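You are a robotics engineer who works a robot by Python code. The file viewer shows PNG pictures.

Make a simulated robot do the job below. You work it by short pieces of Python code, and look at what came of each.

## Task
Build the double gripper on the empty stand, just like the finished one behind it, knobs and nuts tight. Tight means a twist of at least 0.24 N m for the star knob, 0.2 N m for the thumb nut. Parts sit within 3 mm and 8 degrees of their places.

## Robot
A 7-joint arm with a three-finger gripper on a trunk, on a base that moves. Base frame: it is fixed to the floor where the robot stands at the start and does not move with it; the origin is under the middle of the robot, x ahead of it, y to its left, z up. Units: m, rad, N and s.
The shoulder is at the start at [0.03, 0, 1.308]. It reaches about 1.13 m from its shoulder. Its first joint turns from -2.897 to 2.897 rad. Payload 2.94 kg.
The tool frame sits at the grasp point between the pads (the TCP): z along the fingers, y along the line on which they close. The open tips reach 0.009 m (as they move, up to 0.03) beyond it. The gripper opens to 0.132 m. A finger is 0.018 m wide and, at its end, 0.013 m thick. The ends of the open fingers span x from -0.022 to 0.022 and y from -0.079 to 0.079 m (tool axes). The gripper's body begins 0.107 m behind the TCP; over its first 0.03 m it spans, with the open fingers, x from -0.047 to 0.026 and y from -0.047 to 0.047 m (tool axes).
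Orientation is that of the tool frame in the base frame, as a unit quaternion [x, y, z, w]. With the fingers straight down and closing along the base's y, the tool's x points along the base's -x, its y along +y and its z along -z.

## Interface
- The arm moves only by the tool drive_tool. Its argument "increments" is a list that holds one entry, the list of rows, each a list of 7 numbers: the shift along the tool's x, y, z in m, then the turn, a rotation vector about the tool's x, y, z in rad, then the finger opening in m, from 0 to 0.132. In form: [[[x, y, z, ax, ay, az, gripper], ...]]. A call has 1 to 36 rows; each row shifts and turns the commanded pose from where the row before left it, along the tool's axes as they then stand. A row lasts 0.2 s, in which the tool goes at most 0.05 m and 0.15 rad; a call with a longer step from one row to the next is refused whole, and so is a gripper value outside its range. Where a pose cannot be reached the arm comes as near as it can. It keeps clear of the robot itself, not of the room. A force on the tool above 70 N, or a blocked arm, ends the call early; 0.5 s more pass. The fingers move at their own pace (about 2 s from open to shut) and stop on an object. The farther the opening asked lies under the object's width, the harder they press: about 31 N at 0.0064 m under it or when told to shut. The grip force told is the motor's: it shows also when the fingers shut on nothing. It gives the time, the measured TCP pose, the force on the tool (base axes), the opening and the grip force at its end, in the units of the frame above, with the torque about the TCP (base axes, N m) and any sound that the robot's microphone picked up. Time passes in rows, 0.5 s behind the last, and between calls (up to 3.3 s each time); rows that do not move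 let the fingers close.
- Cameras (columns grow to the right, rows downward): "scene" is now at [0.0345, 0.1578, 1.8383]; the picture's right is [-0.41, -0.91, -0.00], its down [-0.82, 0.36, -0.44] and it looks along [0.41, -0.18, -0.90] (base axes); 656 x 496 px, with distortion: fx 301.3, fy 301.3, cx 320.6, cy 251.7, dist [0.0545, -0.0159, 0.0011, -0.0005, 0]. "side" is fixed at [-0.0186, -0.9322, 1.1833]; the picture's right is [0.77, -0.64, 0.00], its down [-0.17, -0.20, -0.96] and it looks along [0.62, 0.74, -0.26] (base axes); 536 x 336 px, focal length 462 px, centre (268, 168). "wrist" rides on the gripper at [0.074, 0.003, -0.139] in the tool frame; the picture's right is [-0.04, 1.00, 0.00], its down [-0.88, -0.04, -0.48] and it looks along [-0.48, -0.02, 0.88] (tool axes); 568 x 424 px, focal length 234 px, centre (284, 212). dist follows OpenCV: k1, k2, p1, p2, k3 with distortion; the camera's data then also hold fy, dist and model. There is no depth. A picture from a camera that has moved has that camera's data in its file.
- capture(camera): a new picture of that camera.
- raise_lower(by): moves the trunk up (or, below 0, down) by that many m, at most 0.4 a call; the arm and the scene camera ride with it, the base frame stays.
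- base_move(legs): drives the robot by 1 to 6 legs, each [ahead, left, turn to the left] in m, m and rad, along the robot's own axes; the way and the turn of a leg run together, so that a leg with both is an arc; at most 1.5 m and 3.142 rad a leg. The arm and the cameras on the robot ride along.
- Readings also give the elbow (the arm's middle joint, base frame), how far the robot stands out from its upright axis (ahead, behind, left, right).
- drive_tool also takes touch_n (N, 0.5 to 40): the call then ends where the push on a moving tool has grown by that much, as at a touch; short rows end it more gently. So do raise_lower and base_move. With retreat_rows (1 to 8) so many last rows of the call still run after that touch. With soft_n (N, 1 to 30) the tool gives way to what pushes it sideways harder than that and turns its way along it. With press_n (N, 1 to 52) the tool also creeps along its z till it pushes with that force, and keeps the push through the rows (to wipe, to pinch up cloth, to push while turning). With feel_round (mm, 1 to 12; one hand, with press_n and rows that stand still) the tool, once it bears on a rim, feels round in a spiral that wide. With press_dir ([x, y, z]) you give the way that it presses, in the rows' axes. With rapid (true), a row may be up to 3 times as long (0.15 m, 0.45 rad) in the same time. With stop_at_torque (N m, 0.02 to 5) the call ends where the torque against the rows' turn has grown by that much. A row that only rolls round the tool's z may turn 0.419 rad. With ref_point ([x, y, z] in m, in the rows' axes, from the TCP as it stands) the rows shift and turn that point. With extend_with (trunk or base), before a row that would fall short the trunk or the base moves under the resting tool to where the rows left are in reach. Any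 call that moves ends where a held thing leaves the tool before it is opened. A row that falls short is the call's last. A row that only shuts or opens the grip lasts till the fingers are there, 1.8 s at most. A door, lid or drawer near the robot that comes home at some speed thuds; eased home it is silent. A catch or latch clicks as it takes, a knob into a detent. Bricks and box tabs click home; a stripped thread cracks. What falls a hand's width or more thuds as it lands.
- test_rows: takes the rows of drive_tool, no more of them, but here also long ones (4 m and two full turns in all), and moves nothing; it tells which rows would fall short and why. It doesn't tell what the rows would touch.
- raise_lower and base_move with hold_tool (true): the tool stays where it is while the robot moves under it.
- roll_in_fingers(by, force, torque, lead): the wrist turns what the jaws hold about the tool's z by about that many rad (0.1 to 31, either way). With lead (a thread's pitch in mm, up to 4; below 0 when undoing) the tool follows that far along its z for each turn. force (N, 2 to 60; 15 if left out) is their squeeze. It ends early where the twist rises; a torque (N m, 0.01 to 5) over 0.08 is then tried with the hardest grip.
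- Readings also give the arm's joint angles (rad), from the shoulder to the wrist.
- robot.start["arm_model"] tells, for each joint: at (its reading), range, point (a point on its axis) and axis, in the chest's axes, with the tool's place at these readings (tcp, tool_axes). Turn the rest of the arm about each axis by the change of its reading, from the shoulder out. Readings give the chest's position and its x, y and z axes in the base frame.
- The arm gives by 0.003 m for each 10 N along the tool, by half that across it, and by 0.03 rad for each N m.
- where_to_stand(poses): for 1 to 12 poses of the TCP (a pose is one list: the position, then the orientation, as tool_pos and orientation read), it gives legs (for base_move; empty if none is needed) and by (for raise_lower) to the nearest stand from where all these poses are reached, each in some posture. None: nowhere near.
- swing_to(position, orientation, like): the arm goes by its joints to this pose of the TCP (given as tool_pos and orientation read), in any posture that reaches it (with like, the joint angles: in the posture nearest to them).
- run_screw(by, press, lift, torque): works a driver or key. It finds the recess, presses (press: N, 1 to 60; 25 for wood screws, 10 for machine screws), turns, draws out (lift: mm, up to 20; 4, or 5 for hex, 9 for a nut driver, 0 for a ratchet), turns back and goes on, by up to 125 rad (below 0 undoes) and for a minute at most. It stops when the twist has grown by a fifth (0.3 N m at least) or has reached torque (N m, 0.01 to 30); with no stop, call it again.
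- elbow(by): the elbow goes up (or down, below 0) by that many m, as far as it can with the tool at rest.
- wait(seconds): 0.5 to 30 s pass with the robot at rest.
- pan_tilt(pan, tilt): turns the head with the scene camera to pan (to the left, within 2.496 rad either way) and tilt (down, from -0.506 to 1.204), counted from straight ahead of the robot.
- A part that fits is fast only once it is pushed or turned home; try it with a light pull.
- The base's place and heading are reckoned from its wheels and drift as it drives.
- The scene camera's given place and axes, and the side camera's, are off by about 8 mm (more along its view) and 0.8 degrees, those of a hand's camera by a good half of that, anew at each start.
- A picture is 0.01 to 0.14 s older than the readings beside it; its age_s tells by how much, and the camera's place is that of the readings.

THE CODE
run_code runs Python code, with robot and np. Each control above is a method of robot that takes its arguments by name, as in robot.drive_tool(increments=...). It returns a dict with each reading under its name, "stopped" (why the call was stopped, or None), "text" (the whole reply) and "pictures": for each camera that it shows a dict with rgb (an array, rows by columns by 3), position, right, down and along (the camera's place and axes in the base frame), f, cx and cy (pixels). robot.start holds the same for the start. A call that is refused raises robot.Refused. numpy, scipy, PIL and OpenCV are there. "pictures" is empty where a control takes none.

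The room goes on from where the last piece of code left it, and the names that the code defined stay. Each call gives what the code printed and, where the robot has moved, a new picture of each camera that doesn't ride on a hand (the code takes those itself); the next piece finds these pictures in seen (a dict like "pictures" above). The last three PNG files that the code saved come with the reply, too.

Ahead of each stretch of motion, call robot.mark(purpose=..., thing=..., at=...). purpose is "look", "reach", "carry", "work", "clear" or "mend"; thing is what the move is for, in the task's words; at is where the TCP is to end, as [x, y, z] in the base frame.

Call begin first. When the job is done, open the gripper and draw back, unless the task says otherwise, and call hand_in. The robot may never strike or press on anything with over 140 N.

Request:
begin()

```text
The code runs in /workdir/runs/start0.
t: 0.0
tool_pos: [0.1862, -0.485, 1.1045]
orientation: [0.0, 1.0, 0.001, 0.0]
wrist_force: [-0.5, 0.2, 0.3]
wrist_torque: [0.01, -0.02, 0.02]
gripper_width: 0.1322
gripper_force: 0.0
joint angles: [1.258, 0.155, 0.562, 1.74, 0.0, 0.681, -1.258]
elbow: [0.094, -0.2019, 1.6719]
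trunk travel left (down, up): [-0.371, 0.169]
robot x, y, heading: [-0.0027, 0.0001, -0.001]
stands out: [0.27, 0.27, 0.27, 0.573]
chest position: [0.0015, -0.003, 1.3072]
chest axes: [[1.0, 0.0, -0.0017], [0.0, 1.0, 0.0026], [0.0017, -0.0026, 1.0]]
head pan, tilt: [-0.419, 1.107]
at 0 s; pictures: scene, side
```

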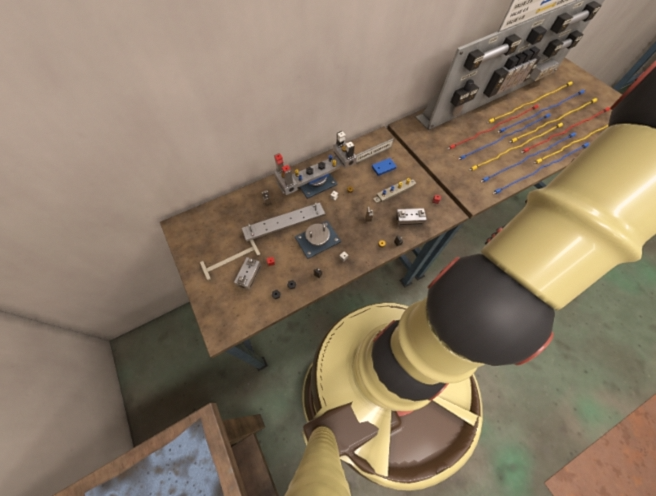

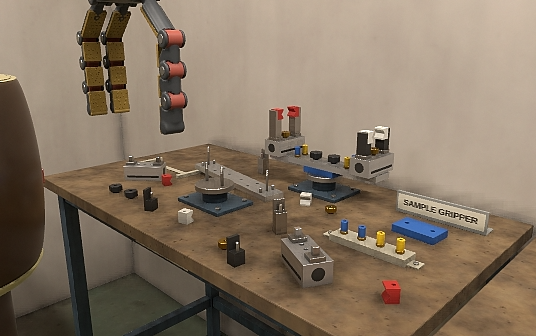

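```python
import numpy as np, cv2
from PIL import Image
print(robot.start.keys())
for k,v in robot.start.items():
    if k not in('pictures','text'): print(k,v)
for c,p in robot.start['pictures'].items():
    print(c,{k:(v if k!='rgb' else v.shape) for k,v in p.items()})
def save(img,name,box=None,s=3):
    a=img
    if box: a=a[box[1]:box[3],box[0]:box[2]]
    a=cv2.resize(a,None,fx=s,fy=s,interpolation=cv2.INTER_CUBIC)
    Image.fromarray(a).save(name)
P0=robot.start['pictures']
save(P0['scene']['rgb'],'a.png',(180,110,470,320),5)
save(P0['side']['rgb'],'b.png',(90,90,500,320),4)
w=robot.capture(camera='wrist')
print(w.keys())
print(w['pictures'].keys())
save(w['pictures']['wrist']['rgb'],'c.png',None,2)
```

```text
dict_keys(['stopped', 'text', 't', 'tool_pos', 'orientation', 'wrist_force', 'wrist_torque', 'gripper_width', 'gripper_force', 'joint angles', 'elbow', 'trunk travel left (down, up)', 'robot x, y, heading', 'stands out', 'chest position', 'chest axes', 'head pan, tilt', 'pictures', 'arm_model'])
stopped None
t 0.0
tool_pos [0.1862, -0.485, 1.1045]
orientation [0.0, 1.0, 0.001, 0.0]
wrist_force [-0.5, 0.2, 0.3]
wrist_torque [0.01, -0.02, 0.02]
gripper_width 0.1322
gripper_force 0.0
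joint angles [1.258, 0.155, 0.562, 1.74, 0.0, 0.681, -1.258]
elbow [0.094, -0.2019, 1.6719]
trunk travel left (down, up) [-0.371, 0.169]
robot x, y, heading [-0.0027, 0.0001, -0.001]
stands out [0.27, 0.27, 0.27, 0.573]
chest position [0.0015, -0.003, 1.3072]
chest axes [[1.0, 0.0, -0.0017], [0.0, 1.0, 0.0026], [0.0017, -0.0026, 1.0]]
head pan, tilt [-0.419, 1.107]
arm_model {'at': [1.25873, 0.15603, 0.56217, 1.74009, 0.00017, 0.68138, -1.25891], 'range': [[-2.86234, 2.86234], [-1.46608, 2.05949], [-0.45379, 1.65806], [0.03491, 2.56563], [-2.86234, 2.86234], [-2.00713, 2.00713], [-3.00197, 3.00197]], 'point': [[0.0281, 0.003, -0.1769], [0.0278, 0.0035, 0.0011], [0.0381, -0.029, 0.2221], [0.0927, -0.1985, 0.3636], [0.1283, -0.3088, 0.2878], [0.183, -0.478, 0.0706], [0.1832, -0.4783, 0.0006]], 'axis': [[0.0017, -0.0026, -1.0], [0.9517, 0.307, 0.0008], [0.9517, 0.307, 0.0008], [0.9517, 0.307, 0.0008], [0.1951, -0.6028, -0.7737], [0.9518, 0.3069, 0.0009], [0.0023, -0.0042, -1.0]], 'slides': [False, False, False, False, False, False, False], 'tcp': [0.1836, -0.4791, -0.1974], 'tool_axes': [[-1.0, 0.0, -0.0023], [0.0, 1.0, -0.0042], [0.0023, -0.0042, -1.0]]}
scene {'position': array([0.0345, 0.1578, 1.8383]), 'right': array([-0.4062, -0.9138, -0.0017]), 'down': array([-0.8181,  0.3645, -0.4447]), 'along': array([ 0.407 , -0.1792, -0.8957]), 'f': 301.3, 'cx': 320.6, 'cy': 251.7, 'fy': 301.3, 'dist': array([ 0.0545, -0.0159,  0.0011, -0.0005,  0.    ]), 'model': 'radial', 'age_s': 0.044, 'rgb': (496, 656, 3)}
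wrist {'position': array([ 0.1122, -0.4813,  1.2454]), 'right': array([ 4.280e-02,  9.991e-01, -6.000e-04]), 'down': array([ 0.8792, -0.0374,  0.475 ]), 'along': array([ 0.4746, -0.0209, -0.8799]), 'f': 234.3, 'cx': 284.0, 'cy': 212.0, 'age_s': 0.02, 'rgb': (424, 568, 3)}
side {'position': array([-0.0186, -0.9322,  1.1833]), 'right': array([ 0.7653, -0.6437,  0.    ]), 'down': array([-0.1691, -0.2011, -0.9649]), 'along': array([ 0.621 ,  0.7384, -0.2628]), 'f': 461.6, 'cx': 268.0, 'cy': 168.0, 'age_s': 0.035, 'rgb': (336, 536, 3)}
dict_keys(['stopped', 'text', 'taken', 'pictures'])
dict_keys(['wrist'])
at 0 s; pictures: a.png, b.png, c.png
```

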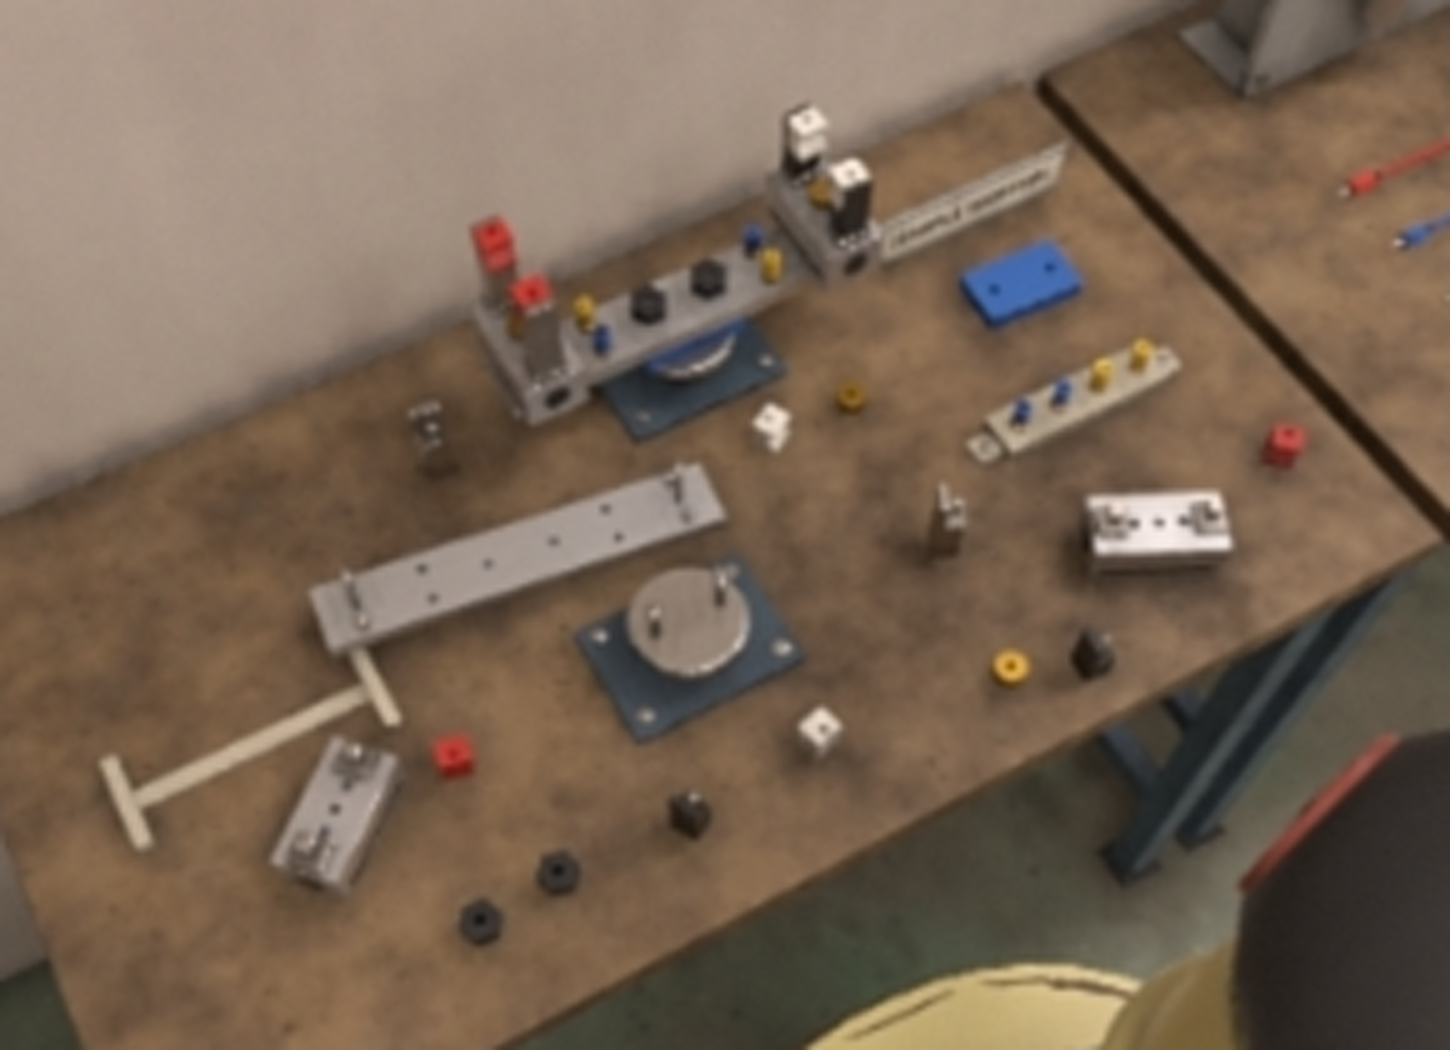

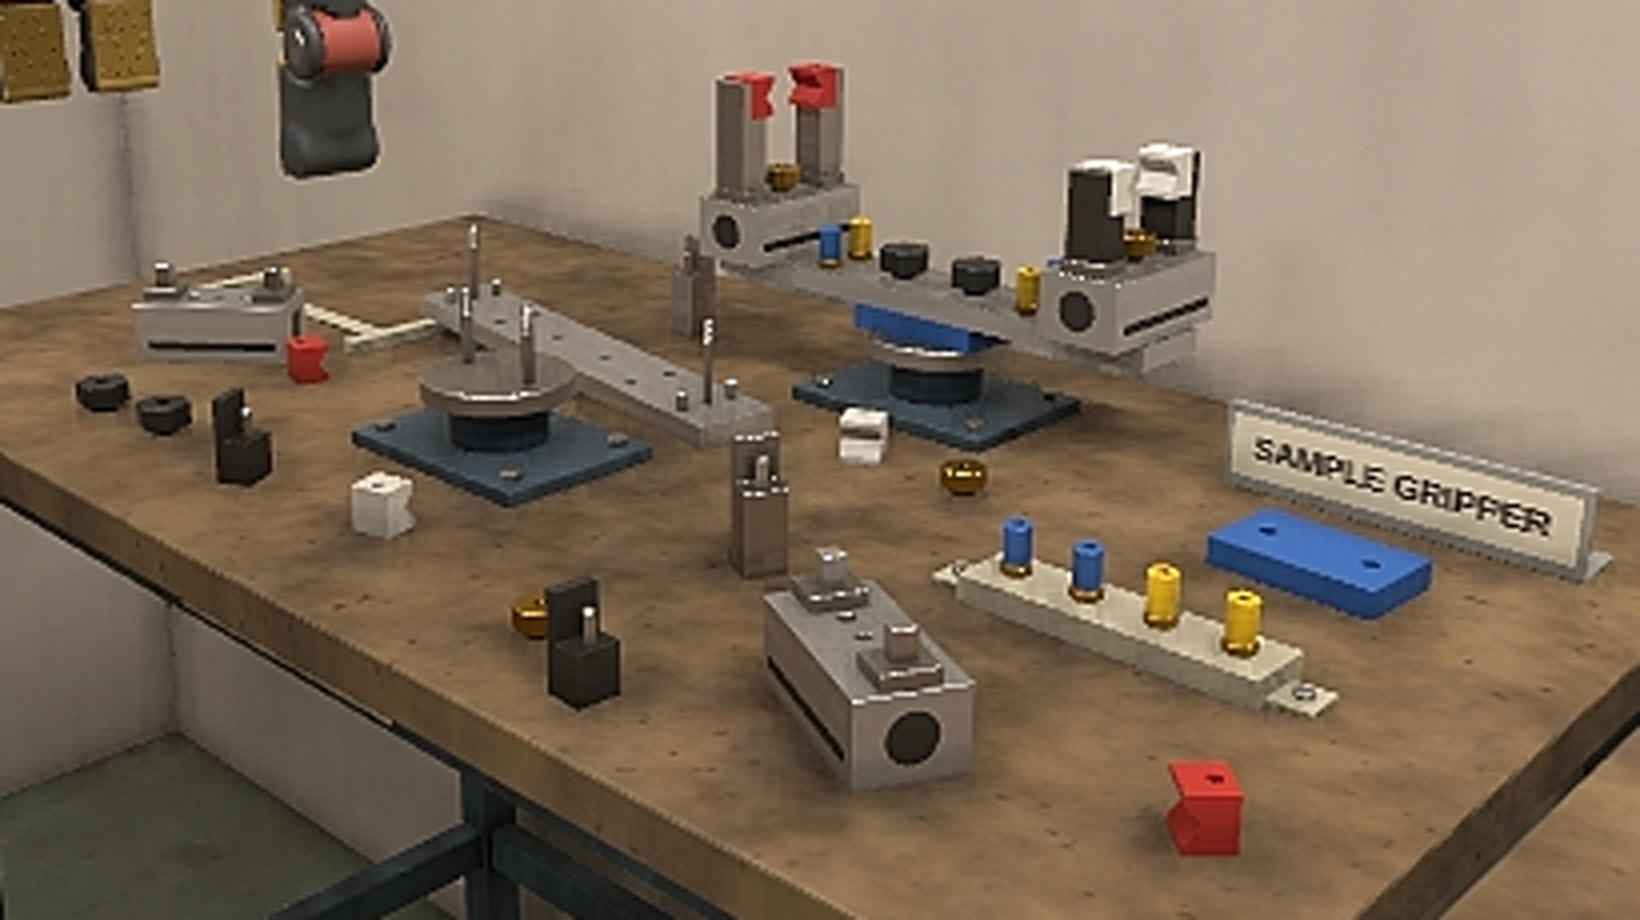

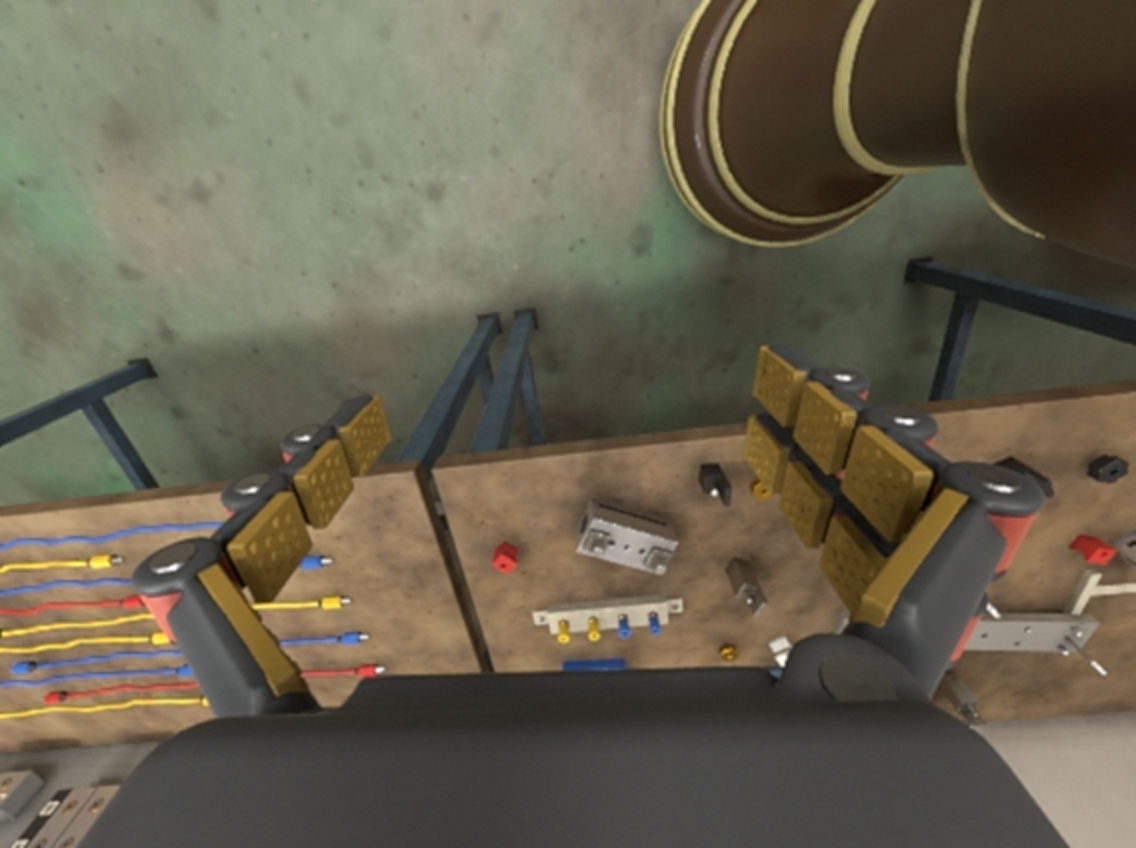

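```python
from scipy.spatial.transform import Rotation as Rot
def camR(p): 
    M=np.array([p['right'],p['down'],p['along']]).T
    u,s,vt=np.linalg.svd(M); return u@vt
def ray(p,uv):
    uv=np.array(uv,float)
    if 'dist' in p:
        K=np.array([[p['f'],0,p['cx']],[0,p['fy'],p['cy']],[0,0,1]])
        xy=cv2.undistortPoints(uv.reshape(1,1,2),K,np.array(p['dist'])).ravel()
    else: xy=np.array([(uv[0]-p['cx'])/p['f'],(uv[1]-p['cy'])/p['f']])
    d=camR(p)@np.array([xy[0],xy[1],1]); return np.array(p['position']),d/np.linalg.norm(d)
def proj(p,X):
    X=np.atleast_2d(np.array(X,float)); Xc=(X-p['position'])@camR(p)
    x=Xc[:,0]/Xc[:,2]; y=Xc[:,1]/Xc[:,2]
    if 'dist' in p:
        k1,k2,p1,p2,k3=p['dist']; r2=x*x+y*y; c=1+k1*r2+k2*r2**2+k3*r2**3
        x,y=x*c+2*p1*x*y+p2*(r2+2*x*x), y*c+p1*(r2+2*y*y)+2*p2*x*y
    return np.c_[x*p['f']+p['cx'],y*p.get('fy',p['f'])+p['cy']]
def onz(p,uv,z):
    o,d=ray(p,uv); return o+d*(z-o[2])/d[2]
def tri(obs):
    A=np.zeros((3,3));b=np.zeros(3)
    for p,uv in obs:
        o,d=ray(p,uv); M=np.eye(3)-np.outer(d,d); A+=M;b+=M@o
    X=np.linalg.solve(A,b); return X,[np.round(proj(p,X)[0]-uv,1) for p,uv in obs]
sc=lambda u,v:(180+u/5,110+v/5)
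sd=lambda u,v:(90+u/4,90+v/4)
pts={'stand_scr_front_r':((783,648),(510,474)),'stand_scr_fl':((646,715),(385,427)),'stand_scr_br':((730,571),(617,440)),
'stud_l_top':((653,611),(467,290)),'stud_r_top':((724,573),(527,308)),
'red1':((1287,435),(1215,778)),'blue_h1':((994,290),(1267,530)),'blue_h2':((1050,267),(1371,564)),
'knob1':((480,919),(102,380)),'knob2':((558,871),(163,402)),'nut_b':((850,396),(963,467)),
'white_f':((821,728),(381,482)),'fit1':((1021,408),(1017,521)),'fit4':((1142,349),(1242,594)),
'beam_stud_r':((680,468),(709,319)),'beam_stud_l':((347,574),(474,226)),
's_knob_l':((648,303),(904,248)),'s_knob_r':((708,277),(975,262)),'s_red_f':((532,290),(750,76)),'s_red_b':((493,233),(815,67)),'s_wh_f':((850,174),(1102,164)),'s_wh_b':((807,122),(1168,149)),
'mod_r_c':((1159,522),(855,626))}
for k,(a,b) in pts.items():
    X,e=tri([(P0['scene'],sc(*a)),(P0['side'],sd(*b))]); print(k,X.round(4),e)
a=robot.capture(camera='side')['pictures']['side']['rgb'].astype(float); b=robot.capture(camera='side')['pictures']['side']['rgb'].astype(float)
print(np.std(a-b))
a=robot.capture(camera='wrist')['pictures']['wrist']['rgb'].astype(float); b=robot.capture(camera='wrist')['pictures']['wrist']['rgb'].astype(float)
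print(np.std(a-b))
print(w['text'], w['taken'])
print([m for m in dir(robot) if not m.startswith('_')])
```

```text
stand_scr_front_r [ 0.5165 -0.1215  0.8272] [array([-0. , -0.1]), array([-0.1,  0.1])]
stand_scr_fl [ 0.5067 -0.0035  0.8263] [array([0., 0.]), array([ 0., -0.])]
stand_scr_br [ 0.5966 -0.1134  0.8267] [array([ 0. , -0.2]), array([-0.3,  0.2])]
stud_l_top [ 0.5473 -0.0293  0.9071] [array([-0. , -1.1]), array([-1.4,  0.9])]
stud_r_top [ 0.5525 -0.0873  0.9084] [array([ 0. , -0.5]), array([-0.7,  0.4])]
red1 [ 0.5258 -0.5774  0.8325] [array([ 0. , -0.1]), array([-0.3,  0.2])]
blue_h1 [ 0.7631 -0.4402  0.8269] [array([ 0.1, -0.5]), array([-0.8,  0.7])]
blue_h2 [ 0.7661 -0.4972  0.8261] [array([ 0.1, -0.5]), array([-0.8,  0.7])]
knob1 [0.403  0.1647 0.8367] [array([0. , 0.2]), array([ 0.3, -0.1])]
knob2 [0.4149 0.1024 0.835 ] [array([0. , 0.1]), array([ 0.1, -0. ])]
nut_b [ 0.7132 -0.2767  0.8267] [array([ 0.1, -0.7]), array([-1. ,  0.8])]
white_f [ 0.439  -0.1151  0.8392] [array([-0. , -0.1]), array([-0.2,  0.1])]
fit1 [ 0.6297 -0.3874  0.8498] [array([ 0.1, -0.6]), array([-1. ,  0.8])]
fit4 [ 0.6412 -0.5072  0.8494] [array([ 0.1, -0.5]), array([-0.9,  0.7])]
beam_stud_r [ 0.6703 -0.104   0.8824] [array([ 0.1, -1.3]), array([-1.7,  1.3])]
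beam_stud_l [0.674 0.16  0.895] [array([-0. , -1.2]), array([-1.3,  0.9])]
s_knob_l [ 0.8053 -0.1362  0.9119] [array([ 0.2, -1.2]), array([-1.4,  1.2])]
s_knob_r [ 0.8109 -0.1909  0.9117] [array([ 0.2, -1.3]), array([-1.6,  1.4])]
s_red_f [ 0.7649 -0.0335  1.0139] [array([ 0.1, -1.3]), array([-1.3,  1.1])]
s_red_b [ 0.8273 -0.0277  1.0131] [array([ 0.2, -1.5]), array([-1.5,  1.3])]
s_wh_f [ 0.791  -0.2999  0.9915] [array([ 0.3, -1.1]), array([-1.3,  1.2])]
s_wh_b [ 0.8553 -0.2951  0.9907] [array([ 0.4, -1.5]), array([-1.7,  1.6])]
mod_r_c [ 0.4854 -0.4265  0.8535] [array([-0. ,  0.1]), array([ 0.2, -0.1])]
1.1511753112181462
2.6562848845802676
taken 
['Refused', 'start']
at 0 s; pictures: none, as the robot has not moved
```

```python
import time
def cap(cam,n=6):
    acc=None
    for i in range(n):
        p=robot.capture(camera=cam)['pictures'][cam]
        acc=p['rgb'].astype(np.float32) if acc is None else acc+p['rgb']
    p=dict(p); p['rgb']=np.clip(acc/n+0.5,0,255).astype(np.uint8); p['f32']=acc/n
    return p
def crop(p,name,box,s=6,gam=1.0,grid=0,pts=None,lines=None):
    a=p['f32'] if 'f32' in p else p['rgb'].astype(np.float32)
    x0,y0,x1,y1=[int(round(b)) for b in box]
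    M=np.array([[1/s,0,x0],[0,1/s,y0]],float)   # out pixel (U,V) -> src (x0+U/s, y0+V/s)
    o=cv2.warpAffine(a,M,(int((x1-x0)*s),int((y1-y0)*s)),flags=cv2.INTER_LANCZOS4|cv2.WARP_INVERSE_MAP)
    o=(np.clip(o/255,0,1)**gam*255).astype(np.uint8).copy()
    T=lambda q:(int(round((q[0]-x0)*s*16)),int(round((q[1]-y0)*s*16)))
    if grid:
        for u in range((x0//grid+1)*grid,x1,grid):
            cv2.line(o,(int((u-x0)*s),0),(int((u-x0)*s),8),(0,255,255),1); cv2.putText(o,str(u),(int((u-x0)*s)-12,20),0,0.4,(0,255,255),1)
        for v in range((y0//grid+1)*grid,y1,grid):
            cv2.line(o,(0,int((v-y0)*s)),(8,int((v-y0)*s)),(0,255,255),1); cv2.putText(o,str(v),(10,int((v-y0)*s)+4),0,0.4,(0,255,255),1)
    if lines is not None:
        for l in lines:
            for q,r in zip(l[:-1],l[1:]): cv2.line(o,T(q),T(r),(0,255,0),1,cv2.LINE_AA,4)
    if pts is not None:
        for q in pts: cv2.circle(o,T(q),3*16,(255,0,255),1,cv2.LINE_AA,4)
    if name: Image.fromarray(o).save(name)
    return o
t=time.time()
S0=cap('side',16); C0=cap('scene',16); W0=cap('wrist',12)
print(time.time()-t)
crop(S0,'a.png',(255,95,405,205),10,0.8,10)
crop(S0,'b.png',(100,135,290,275),8,0.8,10)
crop(C0,'c.png',(255,120,400,215),10,0.8,10)
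```

```text
13.155955791473389
at 0 s; pictures: a.png, b.png, c.png
```

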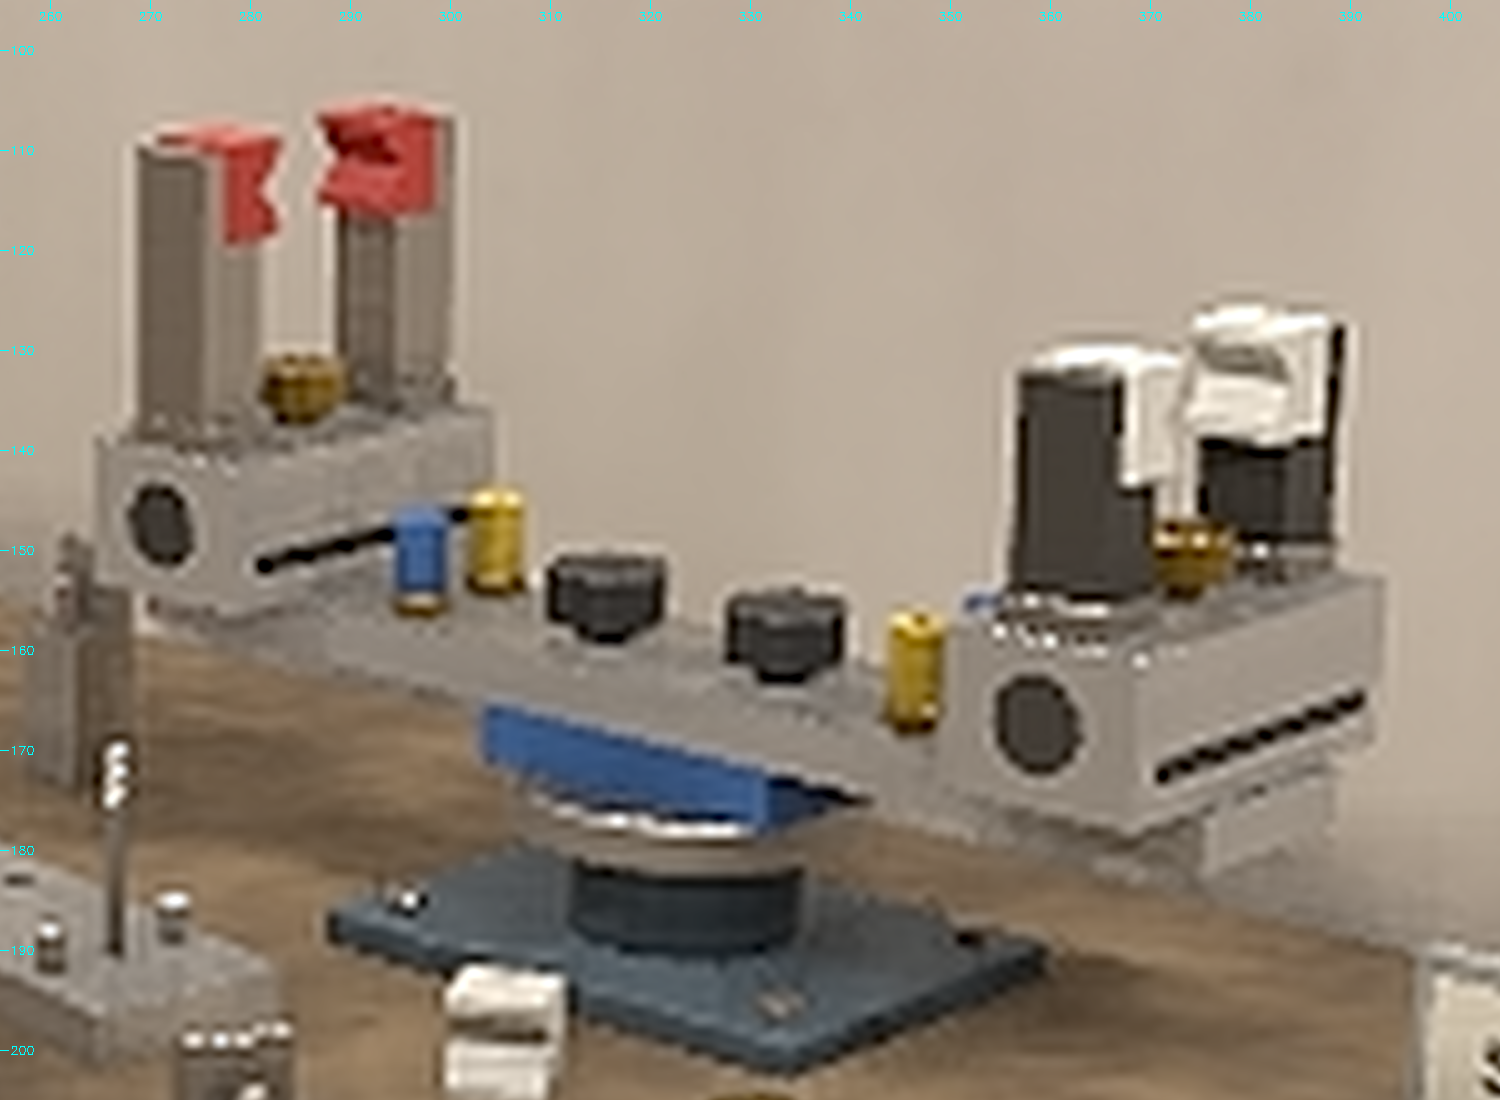

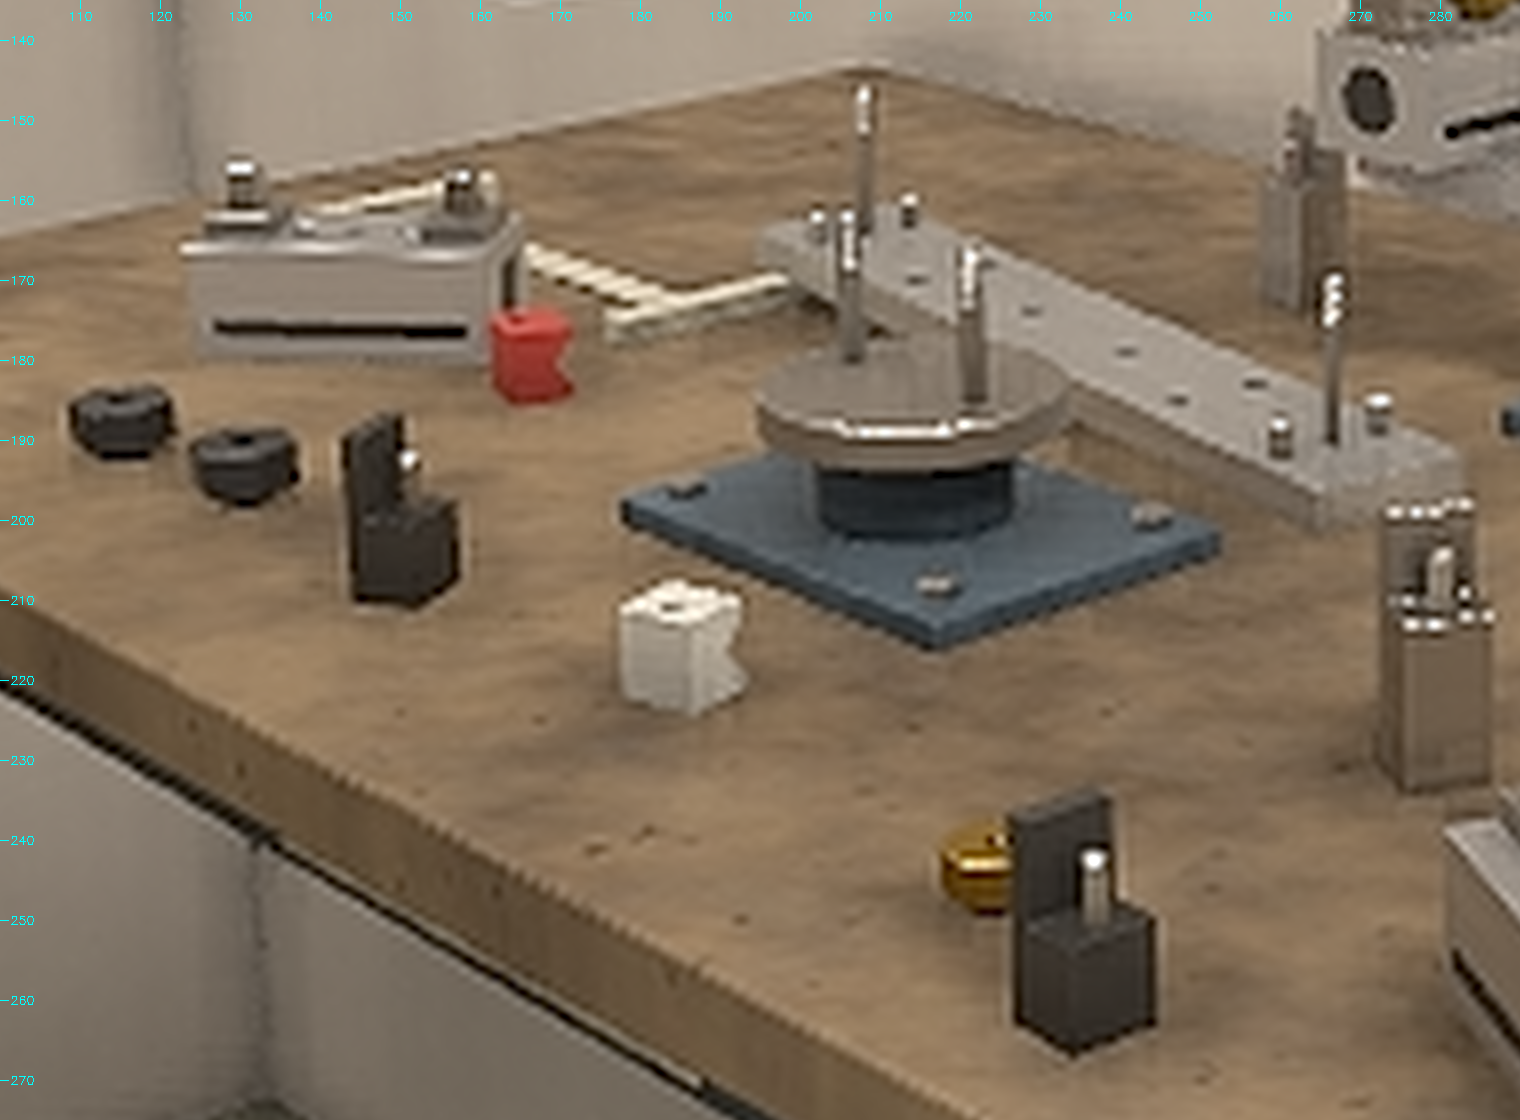

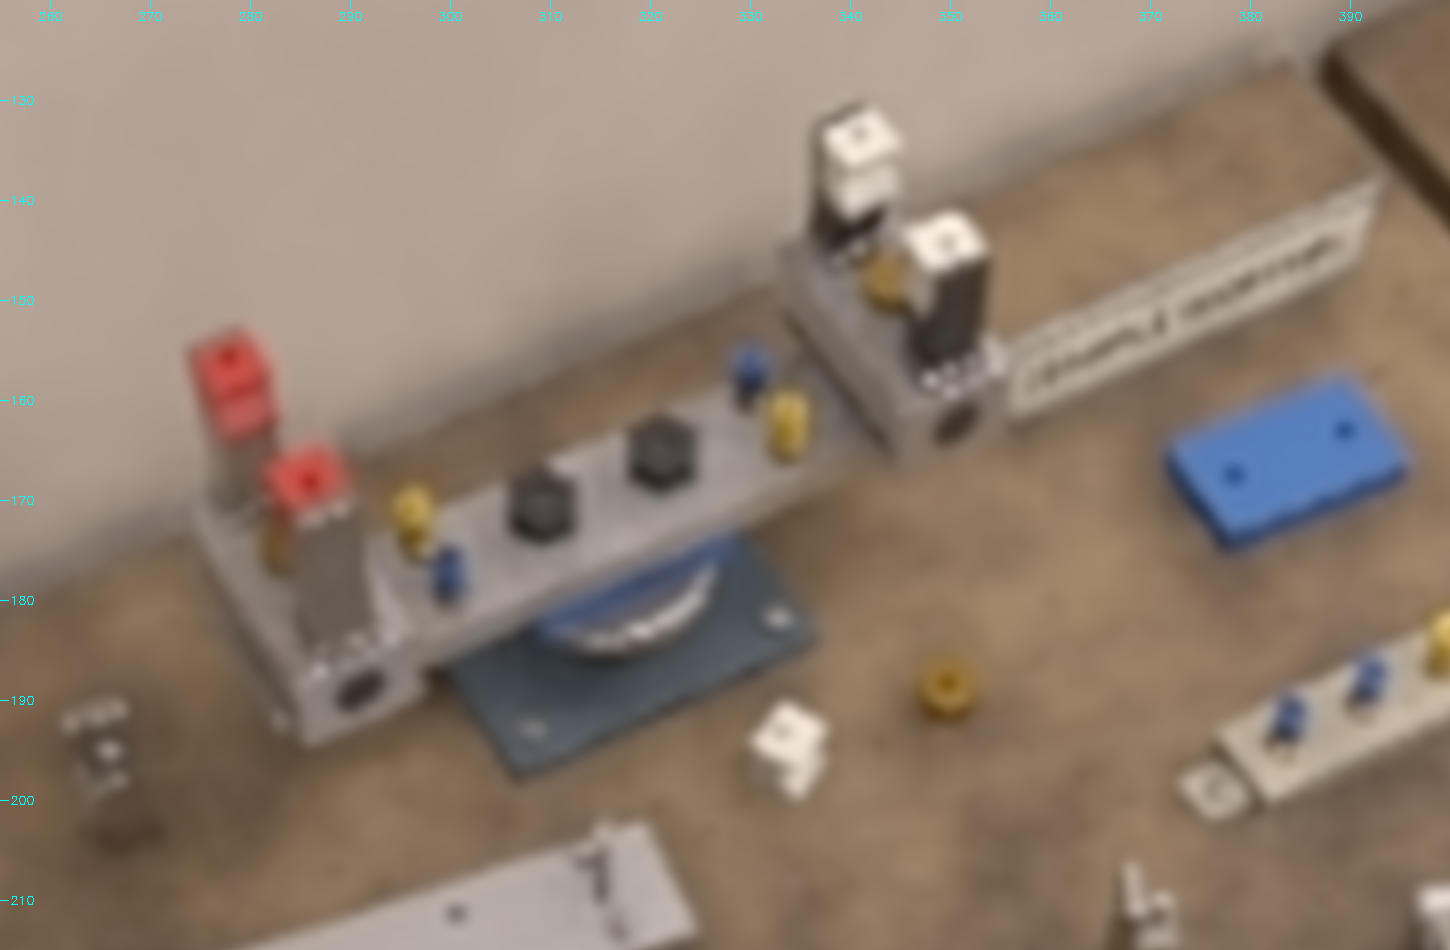

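```python
def Rz(a): return Rot.from_euler('z',a).as_matrix()
RD=np.diag([-1.,1,-1])
def Rt(psi): return Rz(np.radians(psi))@RD
def quat(R): return Rot.from_matrix(R).as_quat().tolist()
for k,(uv,z) in {'mod_l':((336,808),0.853),'red2':((453,750),0.833),'blk1':((690,808),0.84),'blk2':((1093,648),0.84),'nut_f':((1010,665),0.828),'st1':((946,510),0.865),'st2':((428,427),0.865),'wh_b':((769,418),0.835),
  'tab_fl':((495,1050),0.815),'tab_fr':((1445,540),0.815),'tab_br':((1030,85),0.815),'tab_bl':((0,515),0.815)}.items():
    print(k,onz(C0,sc(*uv),z).round(3))
poses=[[0.765,-0.468,0.845]+quat(Rt(5)),[0.765,-0.468,0.98]+quat(Rt(5)),[0.526,-0.577,0.85]+quat(Rt(5)),[0.51,0.22,0.85]+quat(Rt(5)),[0.78,0.09,0.88]+quat(Rt(5)),[0.403,0.165,0.85]+quat(Rt(5)),[0.42,-0.3,0.85]+quat(Rt(5)),[0.54,0.08,1.1]+quat(Rt(5)),[0.41,0.0,0.85]+quat(Rt(5))]
print(robot.where_to_stand(poses=poses))
for p in poses: print(p[:3],robot.where_to_stand(poses=[p])['text'])
crop(S0,'a.png',(260,180,470,315),7,0.8,10)
crop(S0,'b.png',(60,0,210,145),7,0.7,10)
crop(W0,'c.png',(230,210,568,380),5,0.8,10)
```

```text
mod_l [0.516 0.229 0.853]
red2 [0.535 0.138 0.833]
blk1 [ 0.419 -0.001  0.84 ]
blk2 [ 0.415 -0.331  0.84 ]
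nut_f [ 0.433 -0.272  0.828]
st1 [ 0.557 -0.277  0.865]
st2 [0.793 0.061 0.865]
wh_b [ 0.712 -0.201  0.835]
tab_fl [0.32  0.187 0.815]
tab_fr [ 0.397 -0.645  0.815]
tab_br [ 0.974 -0.595  0.815]
tab_bl [0.887 0.397 0.815]
{'stopped': None, 'text': 'legs: [[0.15, -0.15, 0.0]]\nby: 0.0', 'legs': [[0.15, -0.15, 0.0]], 'by': 0.0, 'pictures': {}}
[0.765, -0.468, 0.845] legs: [[0.15, -0.15, 0.0]]
by: 0.0
[0.765, -0.468, 0.98] legs: [[0.15, -0.15, 0.0]]
by: 0.0
[0.526, -0.577, 0.85] legs: [[0.075, -0.075, 0.0]]
by: 0.0
[0.51, 0.22, 0.85] legs: []
by: 0.0
[0.78, 0.09, 0.88] legs: [[0.075, 0.075, 0.0]]
by: 0.0
[0.403, 0.165, 0.85] legs: []
by: 0.0
[0.42, -0.3, 0.85] legs: []
by: 0.0
[0.54, 0.08, 1.1] legs: []
by: 0.0
[0.41, 0.0, 0.85] legs: []
by: 0.0
at 0 s; pictures: scene, side, a.png, b.png, c.png
```

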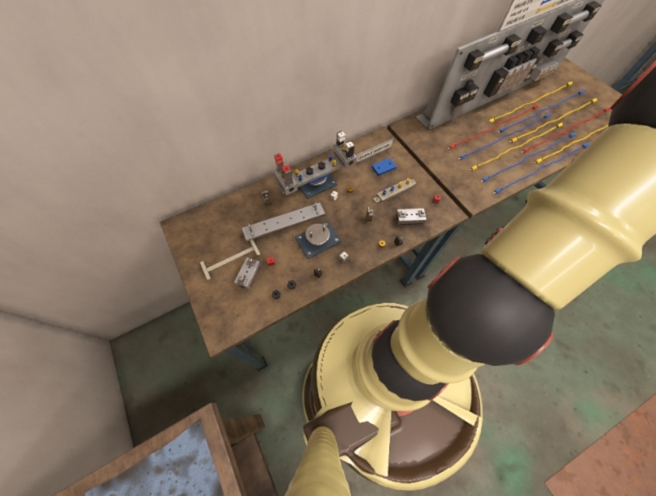

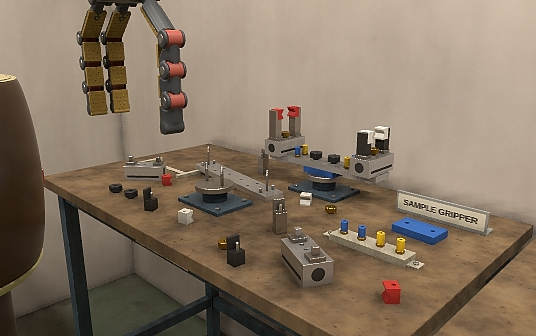

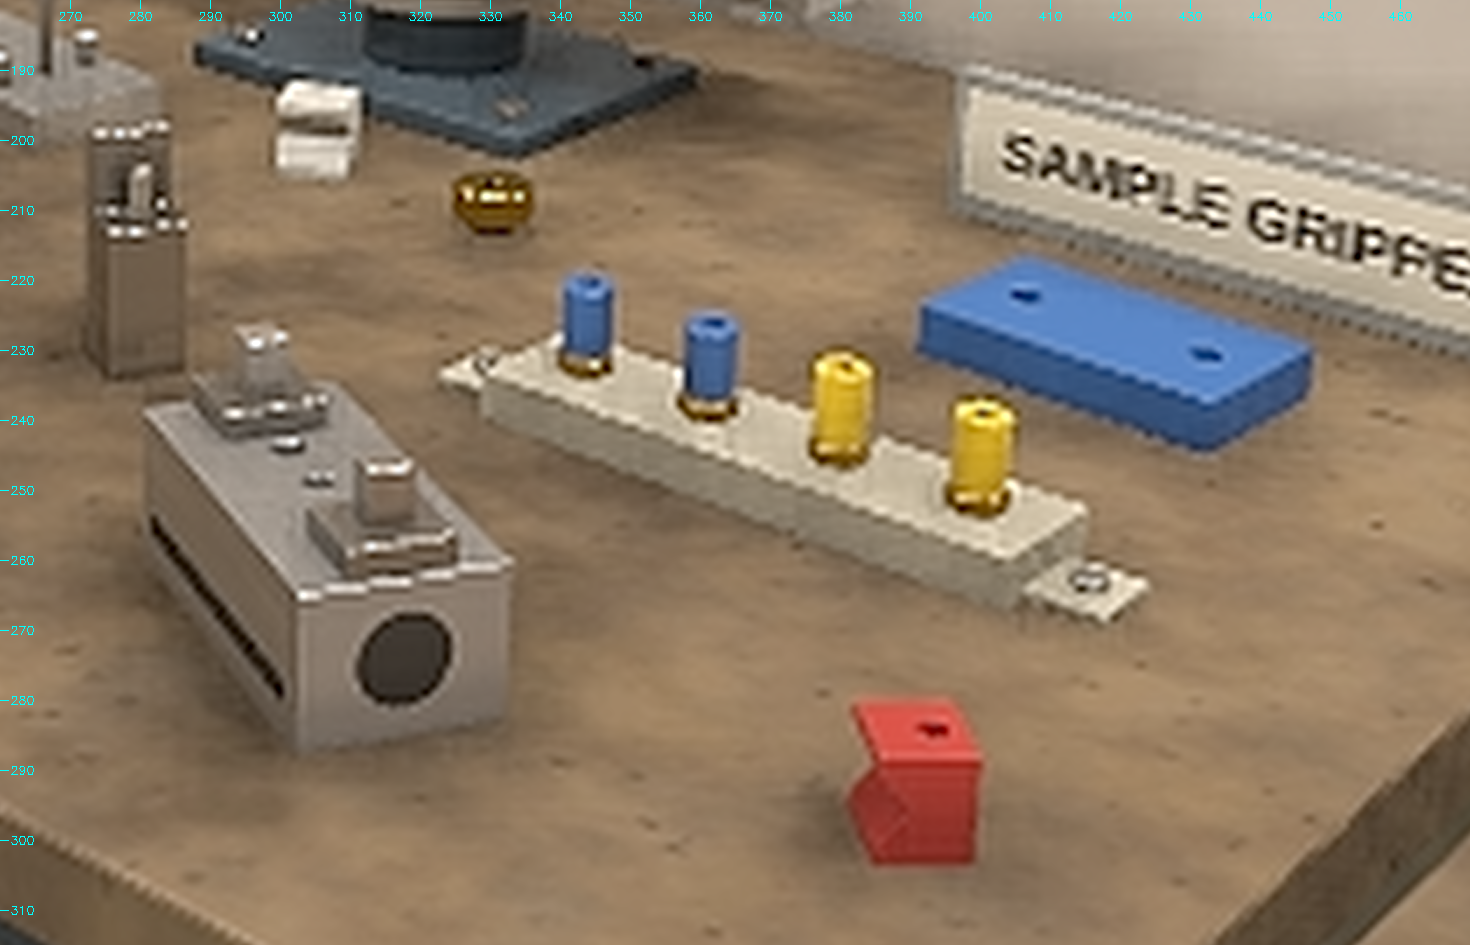

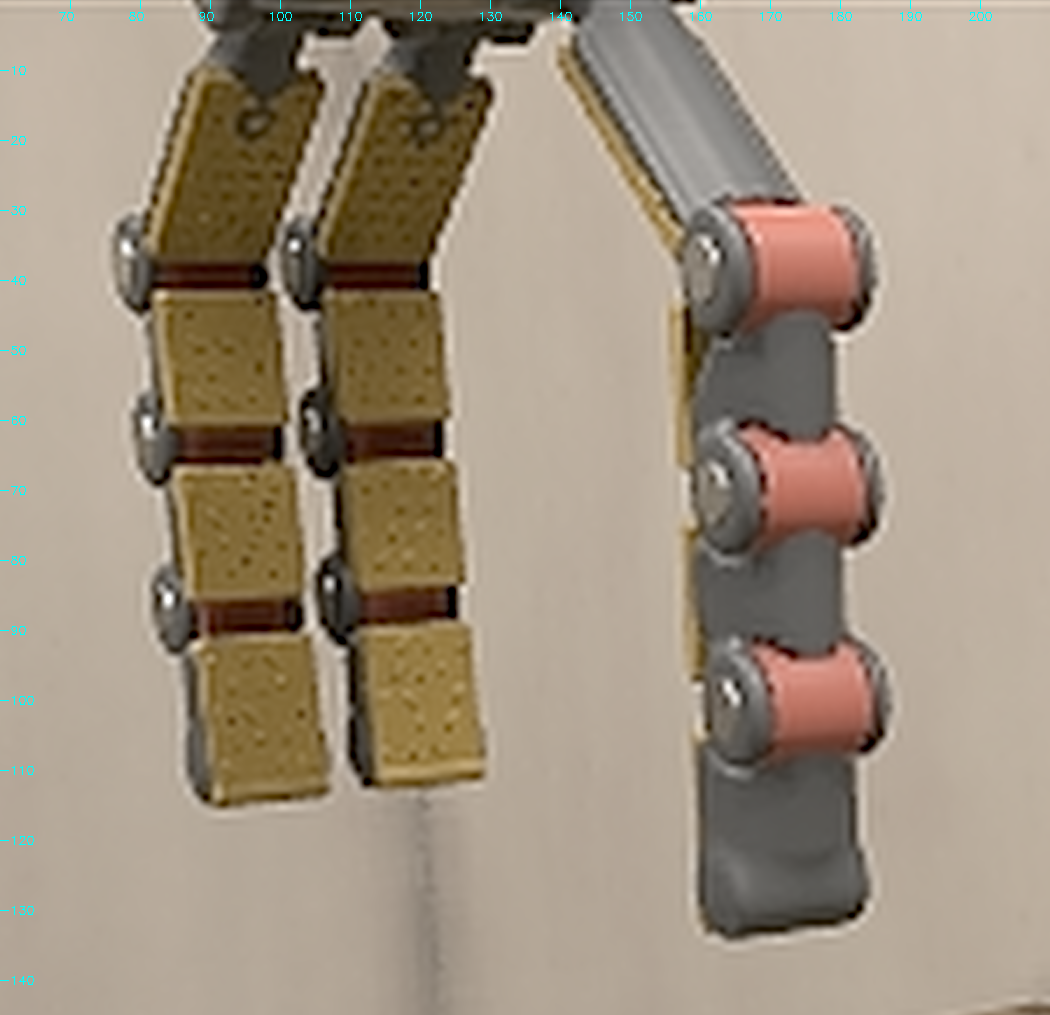

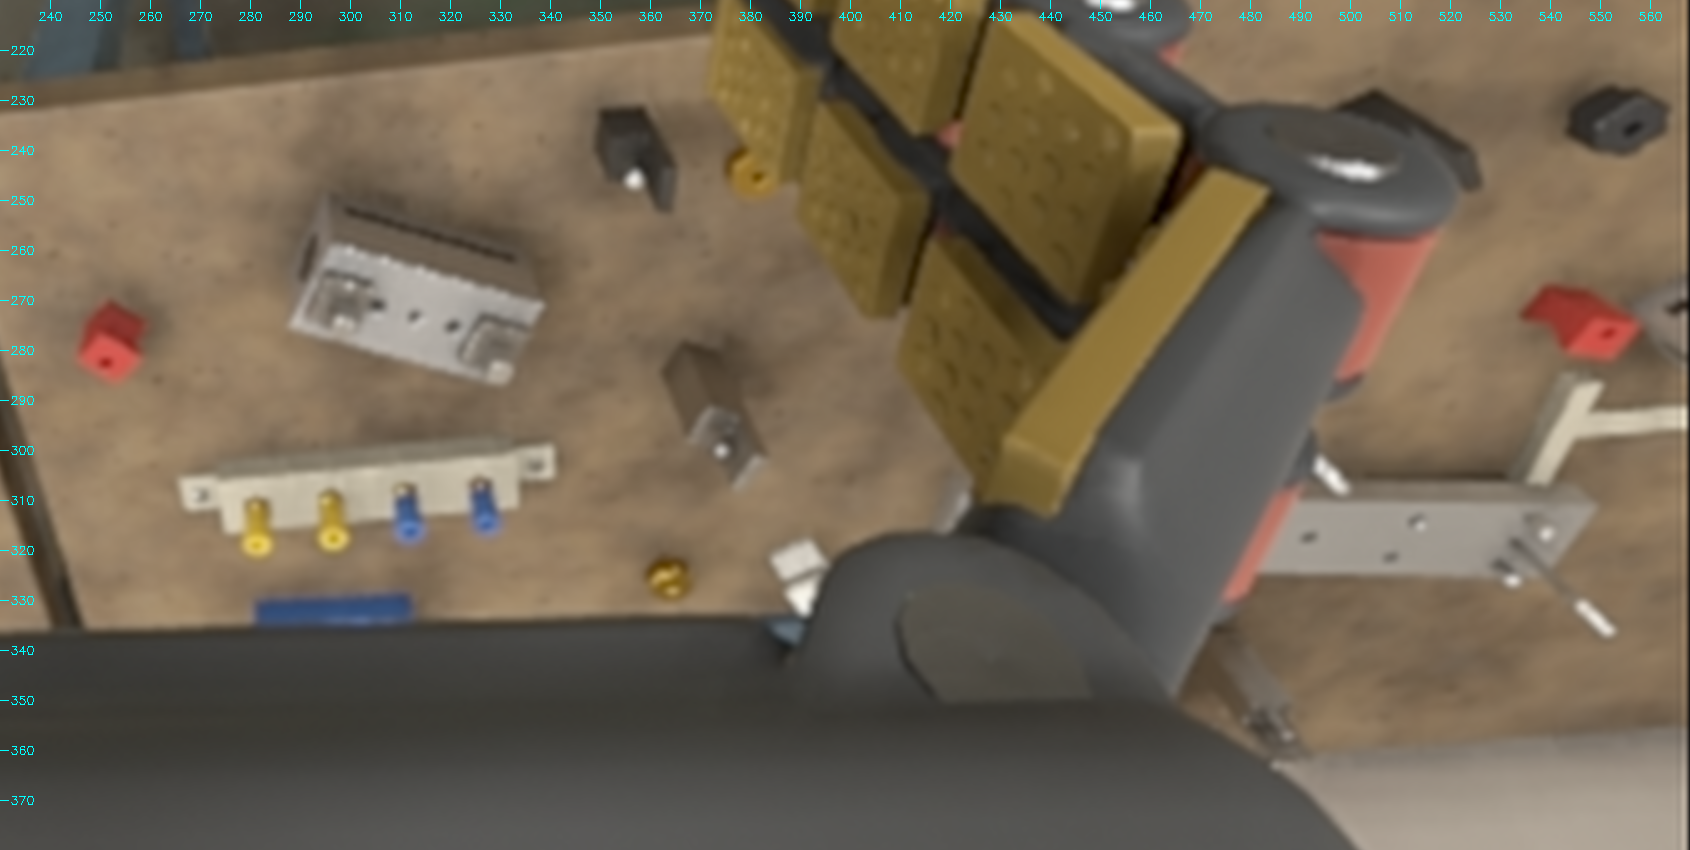

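```python
cmdP=np.array(robot.start['tool_pos']); cmdR=Rot.from_quat(robot.start['orientation']).as_matrix()
def test_pose(p,R,g=0.1):
    d=cmdR.T@(np.array(p)-cmdP); rv=Rot.from_matrix(cmdR.T@R).as_rotvec()
    return robot.test_rows(increments=[[list(d)+list(rv)+[g]]])['text']
for r in (0.25,0.3,0.33,0.7,0.74,0.78,0.81):
    a=np.radians(-50)
    for z in (0.845,1.0,1.1):
        print(r,z,test_pose([0.03+r*np.cos(a),r*np.sin(a),z],Rt(-50))[:230].replace('\n',' | '))
```

```text
0.25 0.845 would fall short: row 1 (row 1: the arm would meet the robot's body; short by 0.005 m and 0.017 rad; the last pose is in reach with the trunk moved by -0.15 m; with extend_with the robot looks for a place from which the rows are i
0.25 1.0 every row is in reach
0.25 1.1 every row is in reach
0.3 0.845 every row is in reach
0.3 1.0 every row is in reach
0.3 1.1 every row is in reach
0.33 0.845 every row is in reach
0.33 1.0 every row is in reach
0.33 1.1 every row is in reach
0.7 0.845 every row is in reach
0.7 1.0 every row is in reach
0.7 1.1 every row is in reach
0.74 0.845 every row is in reach
0.74 1.0 every row is in reach
0.74 1.1 every row is in reach
0.78 0.845 every row is in reach
0.78 1.0 every row is in reach
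0.78 1.1 every row is in reach
0.81 0.845 every row is in reach
0.81 1.0 every row is in reach
0.81 1.1 every row is in reach
at 0 s; pictures: scene, side
```

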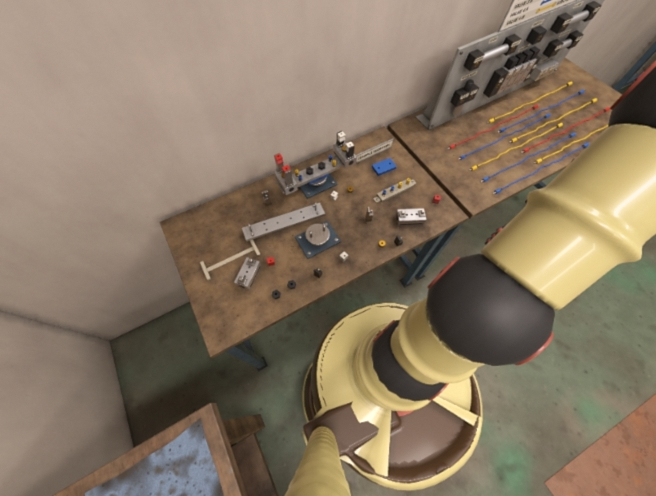

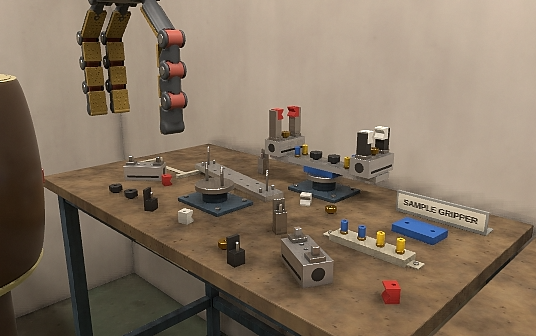

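```python
def tool2base(r,X):
    return np.array(r['tool_pos'])+np.array(X)@Rot.from_quat(r['orientation']).as_matrix().T
r0=robot.start
L=[]
for x0,x1,y in((-0.009,0.009,-0.066),(-0.022,-0.004,0.066),(0.004,0.022,0.066)):
    L.append(np.array([[x0,y,-0.06],[x0,y,0.009],[x1,y,0.009],[x1,y,-0.06]]))
crop(W0,'a.png',(95,185,215,310),9,0.8,10,lines=[proj(W0,tool2base(r0,l)) for l in L])
crop(W0,'b.png',(360,160,490,315),8,0.8,10,lines=[proj(W0,tool2base(r0,l)) for l in L])
crop(S0,'c.png',(60,0,210,145),7,0.7,10,lines=[proj(S0,tool2base(r0,l)) for l in L])
for uv in [(391.5,223.5),(407,216.7),(447.5,229.5),(432.5,237.5)]: print(onz(S0,uv,0.827).round(4))
```

```text
[ 0.7391 -0.4223  0.827 ]
[ 0.7962 -0.4207  0.827 ]
[ 0.7973 -0.5122  0.827 ]
[ 0.7396 -0.5142  0.827 ]
at 0 s; pictures: a.png, b.png, c.png
```

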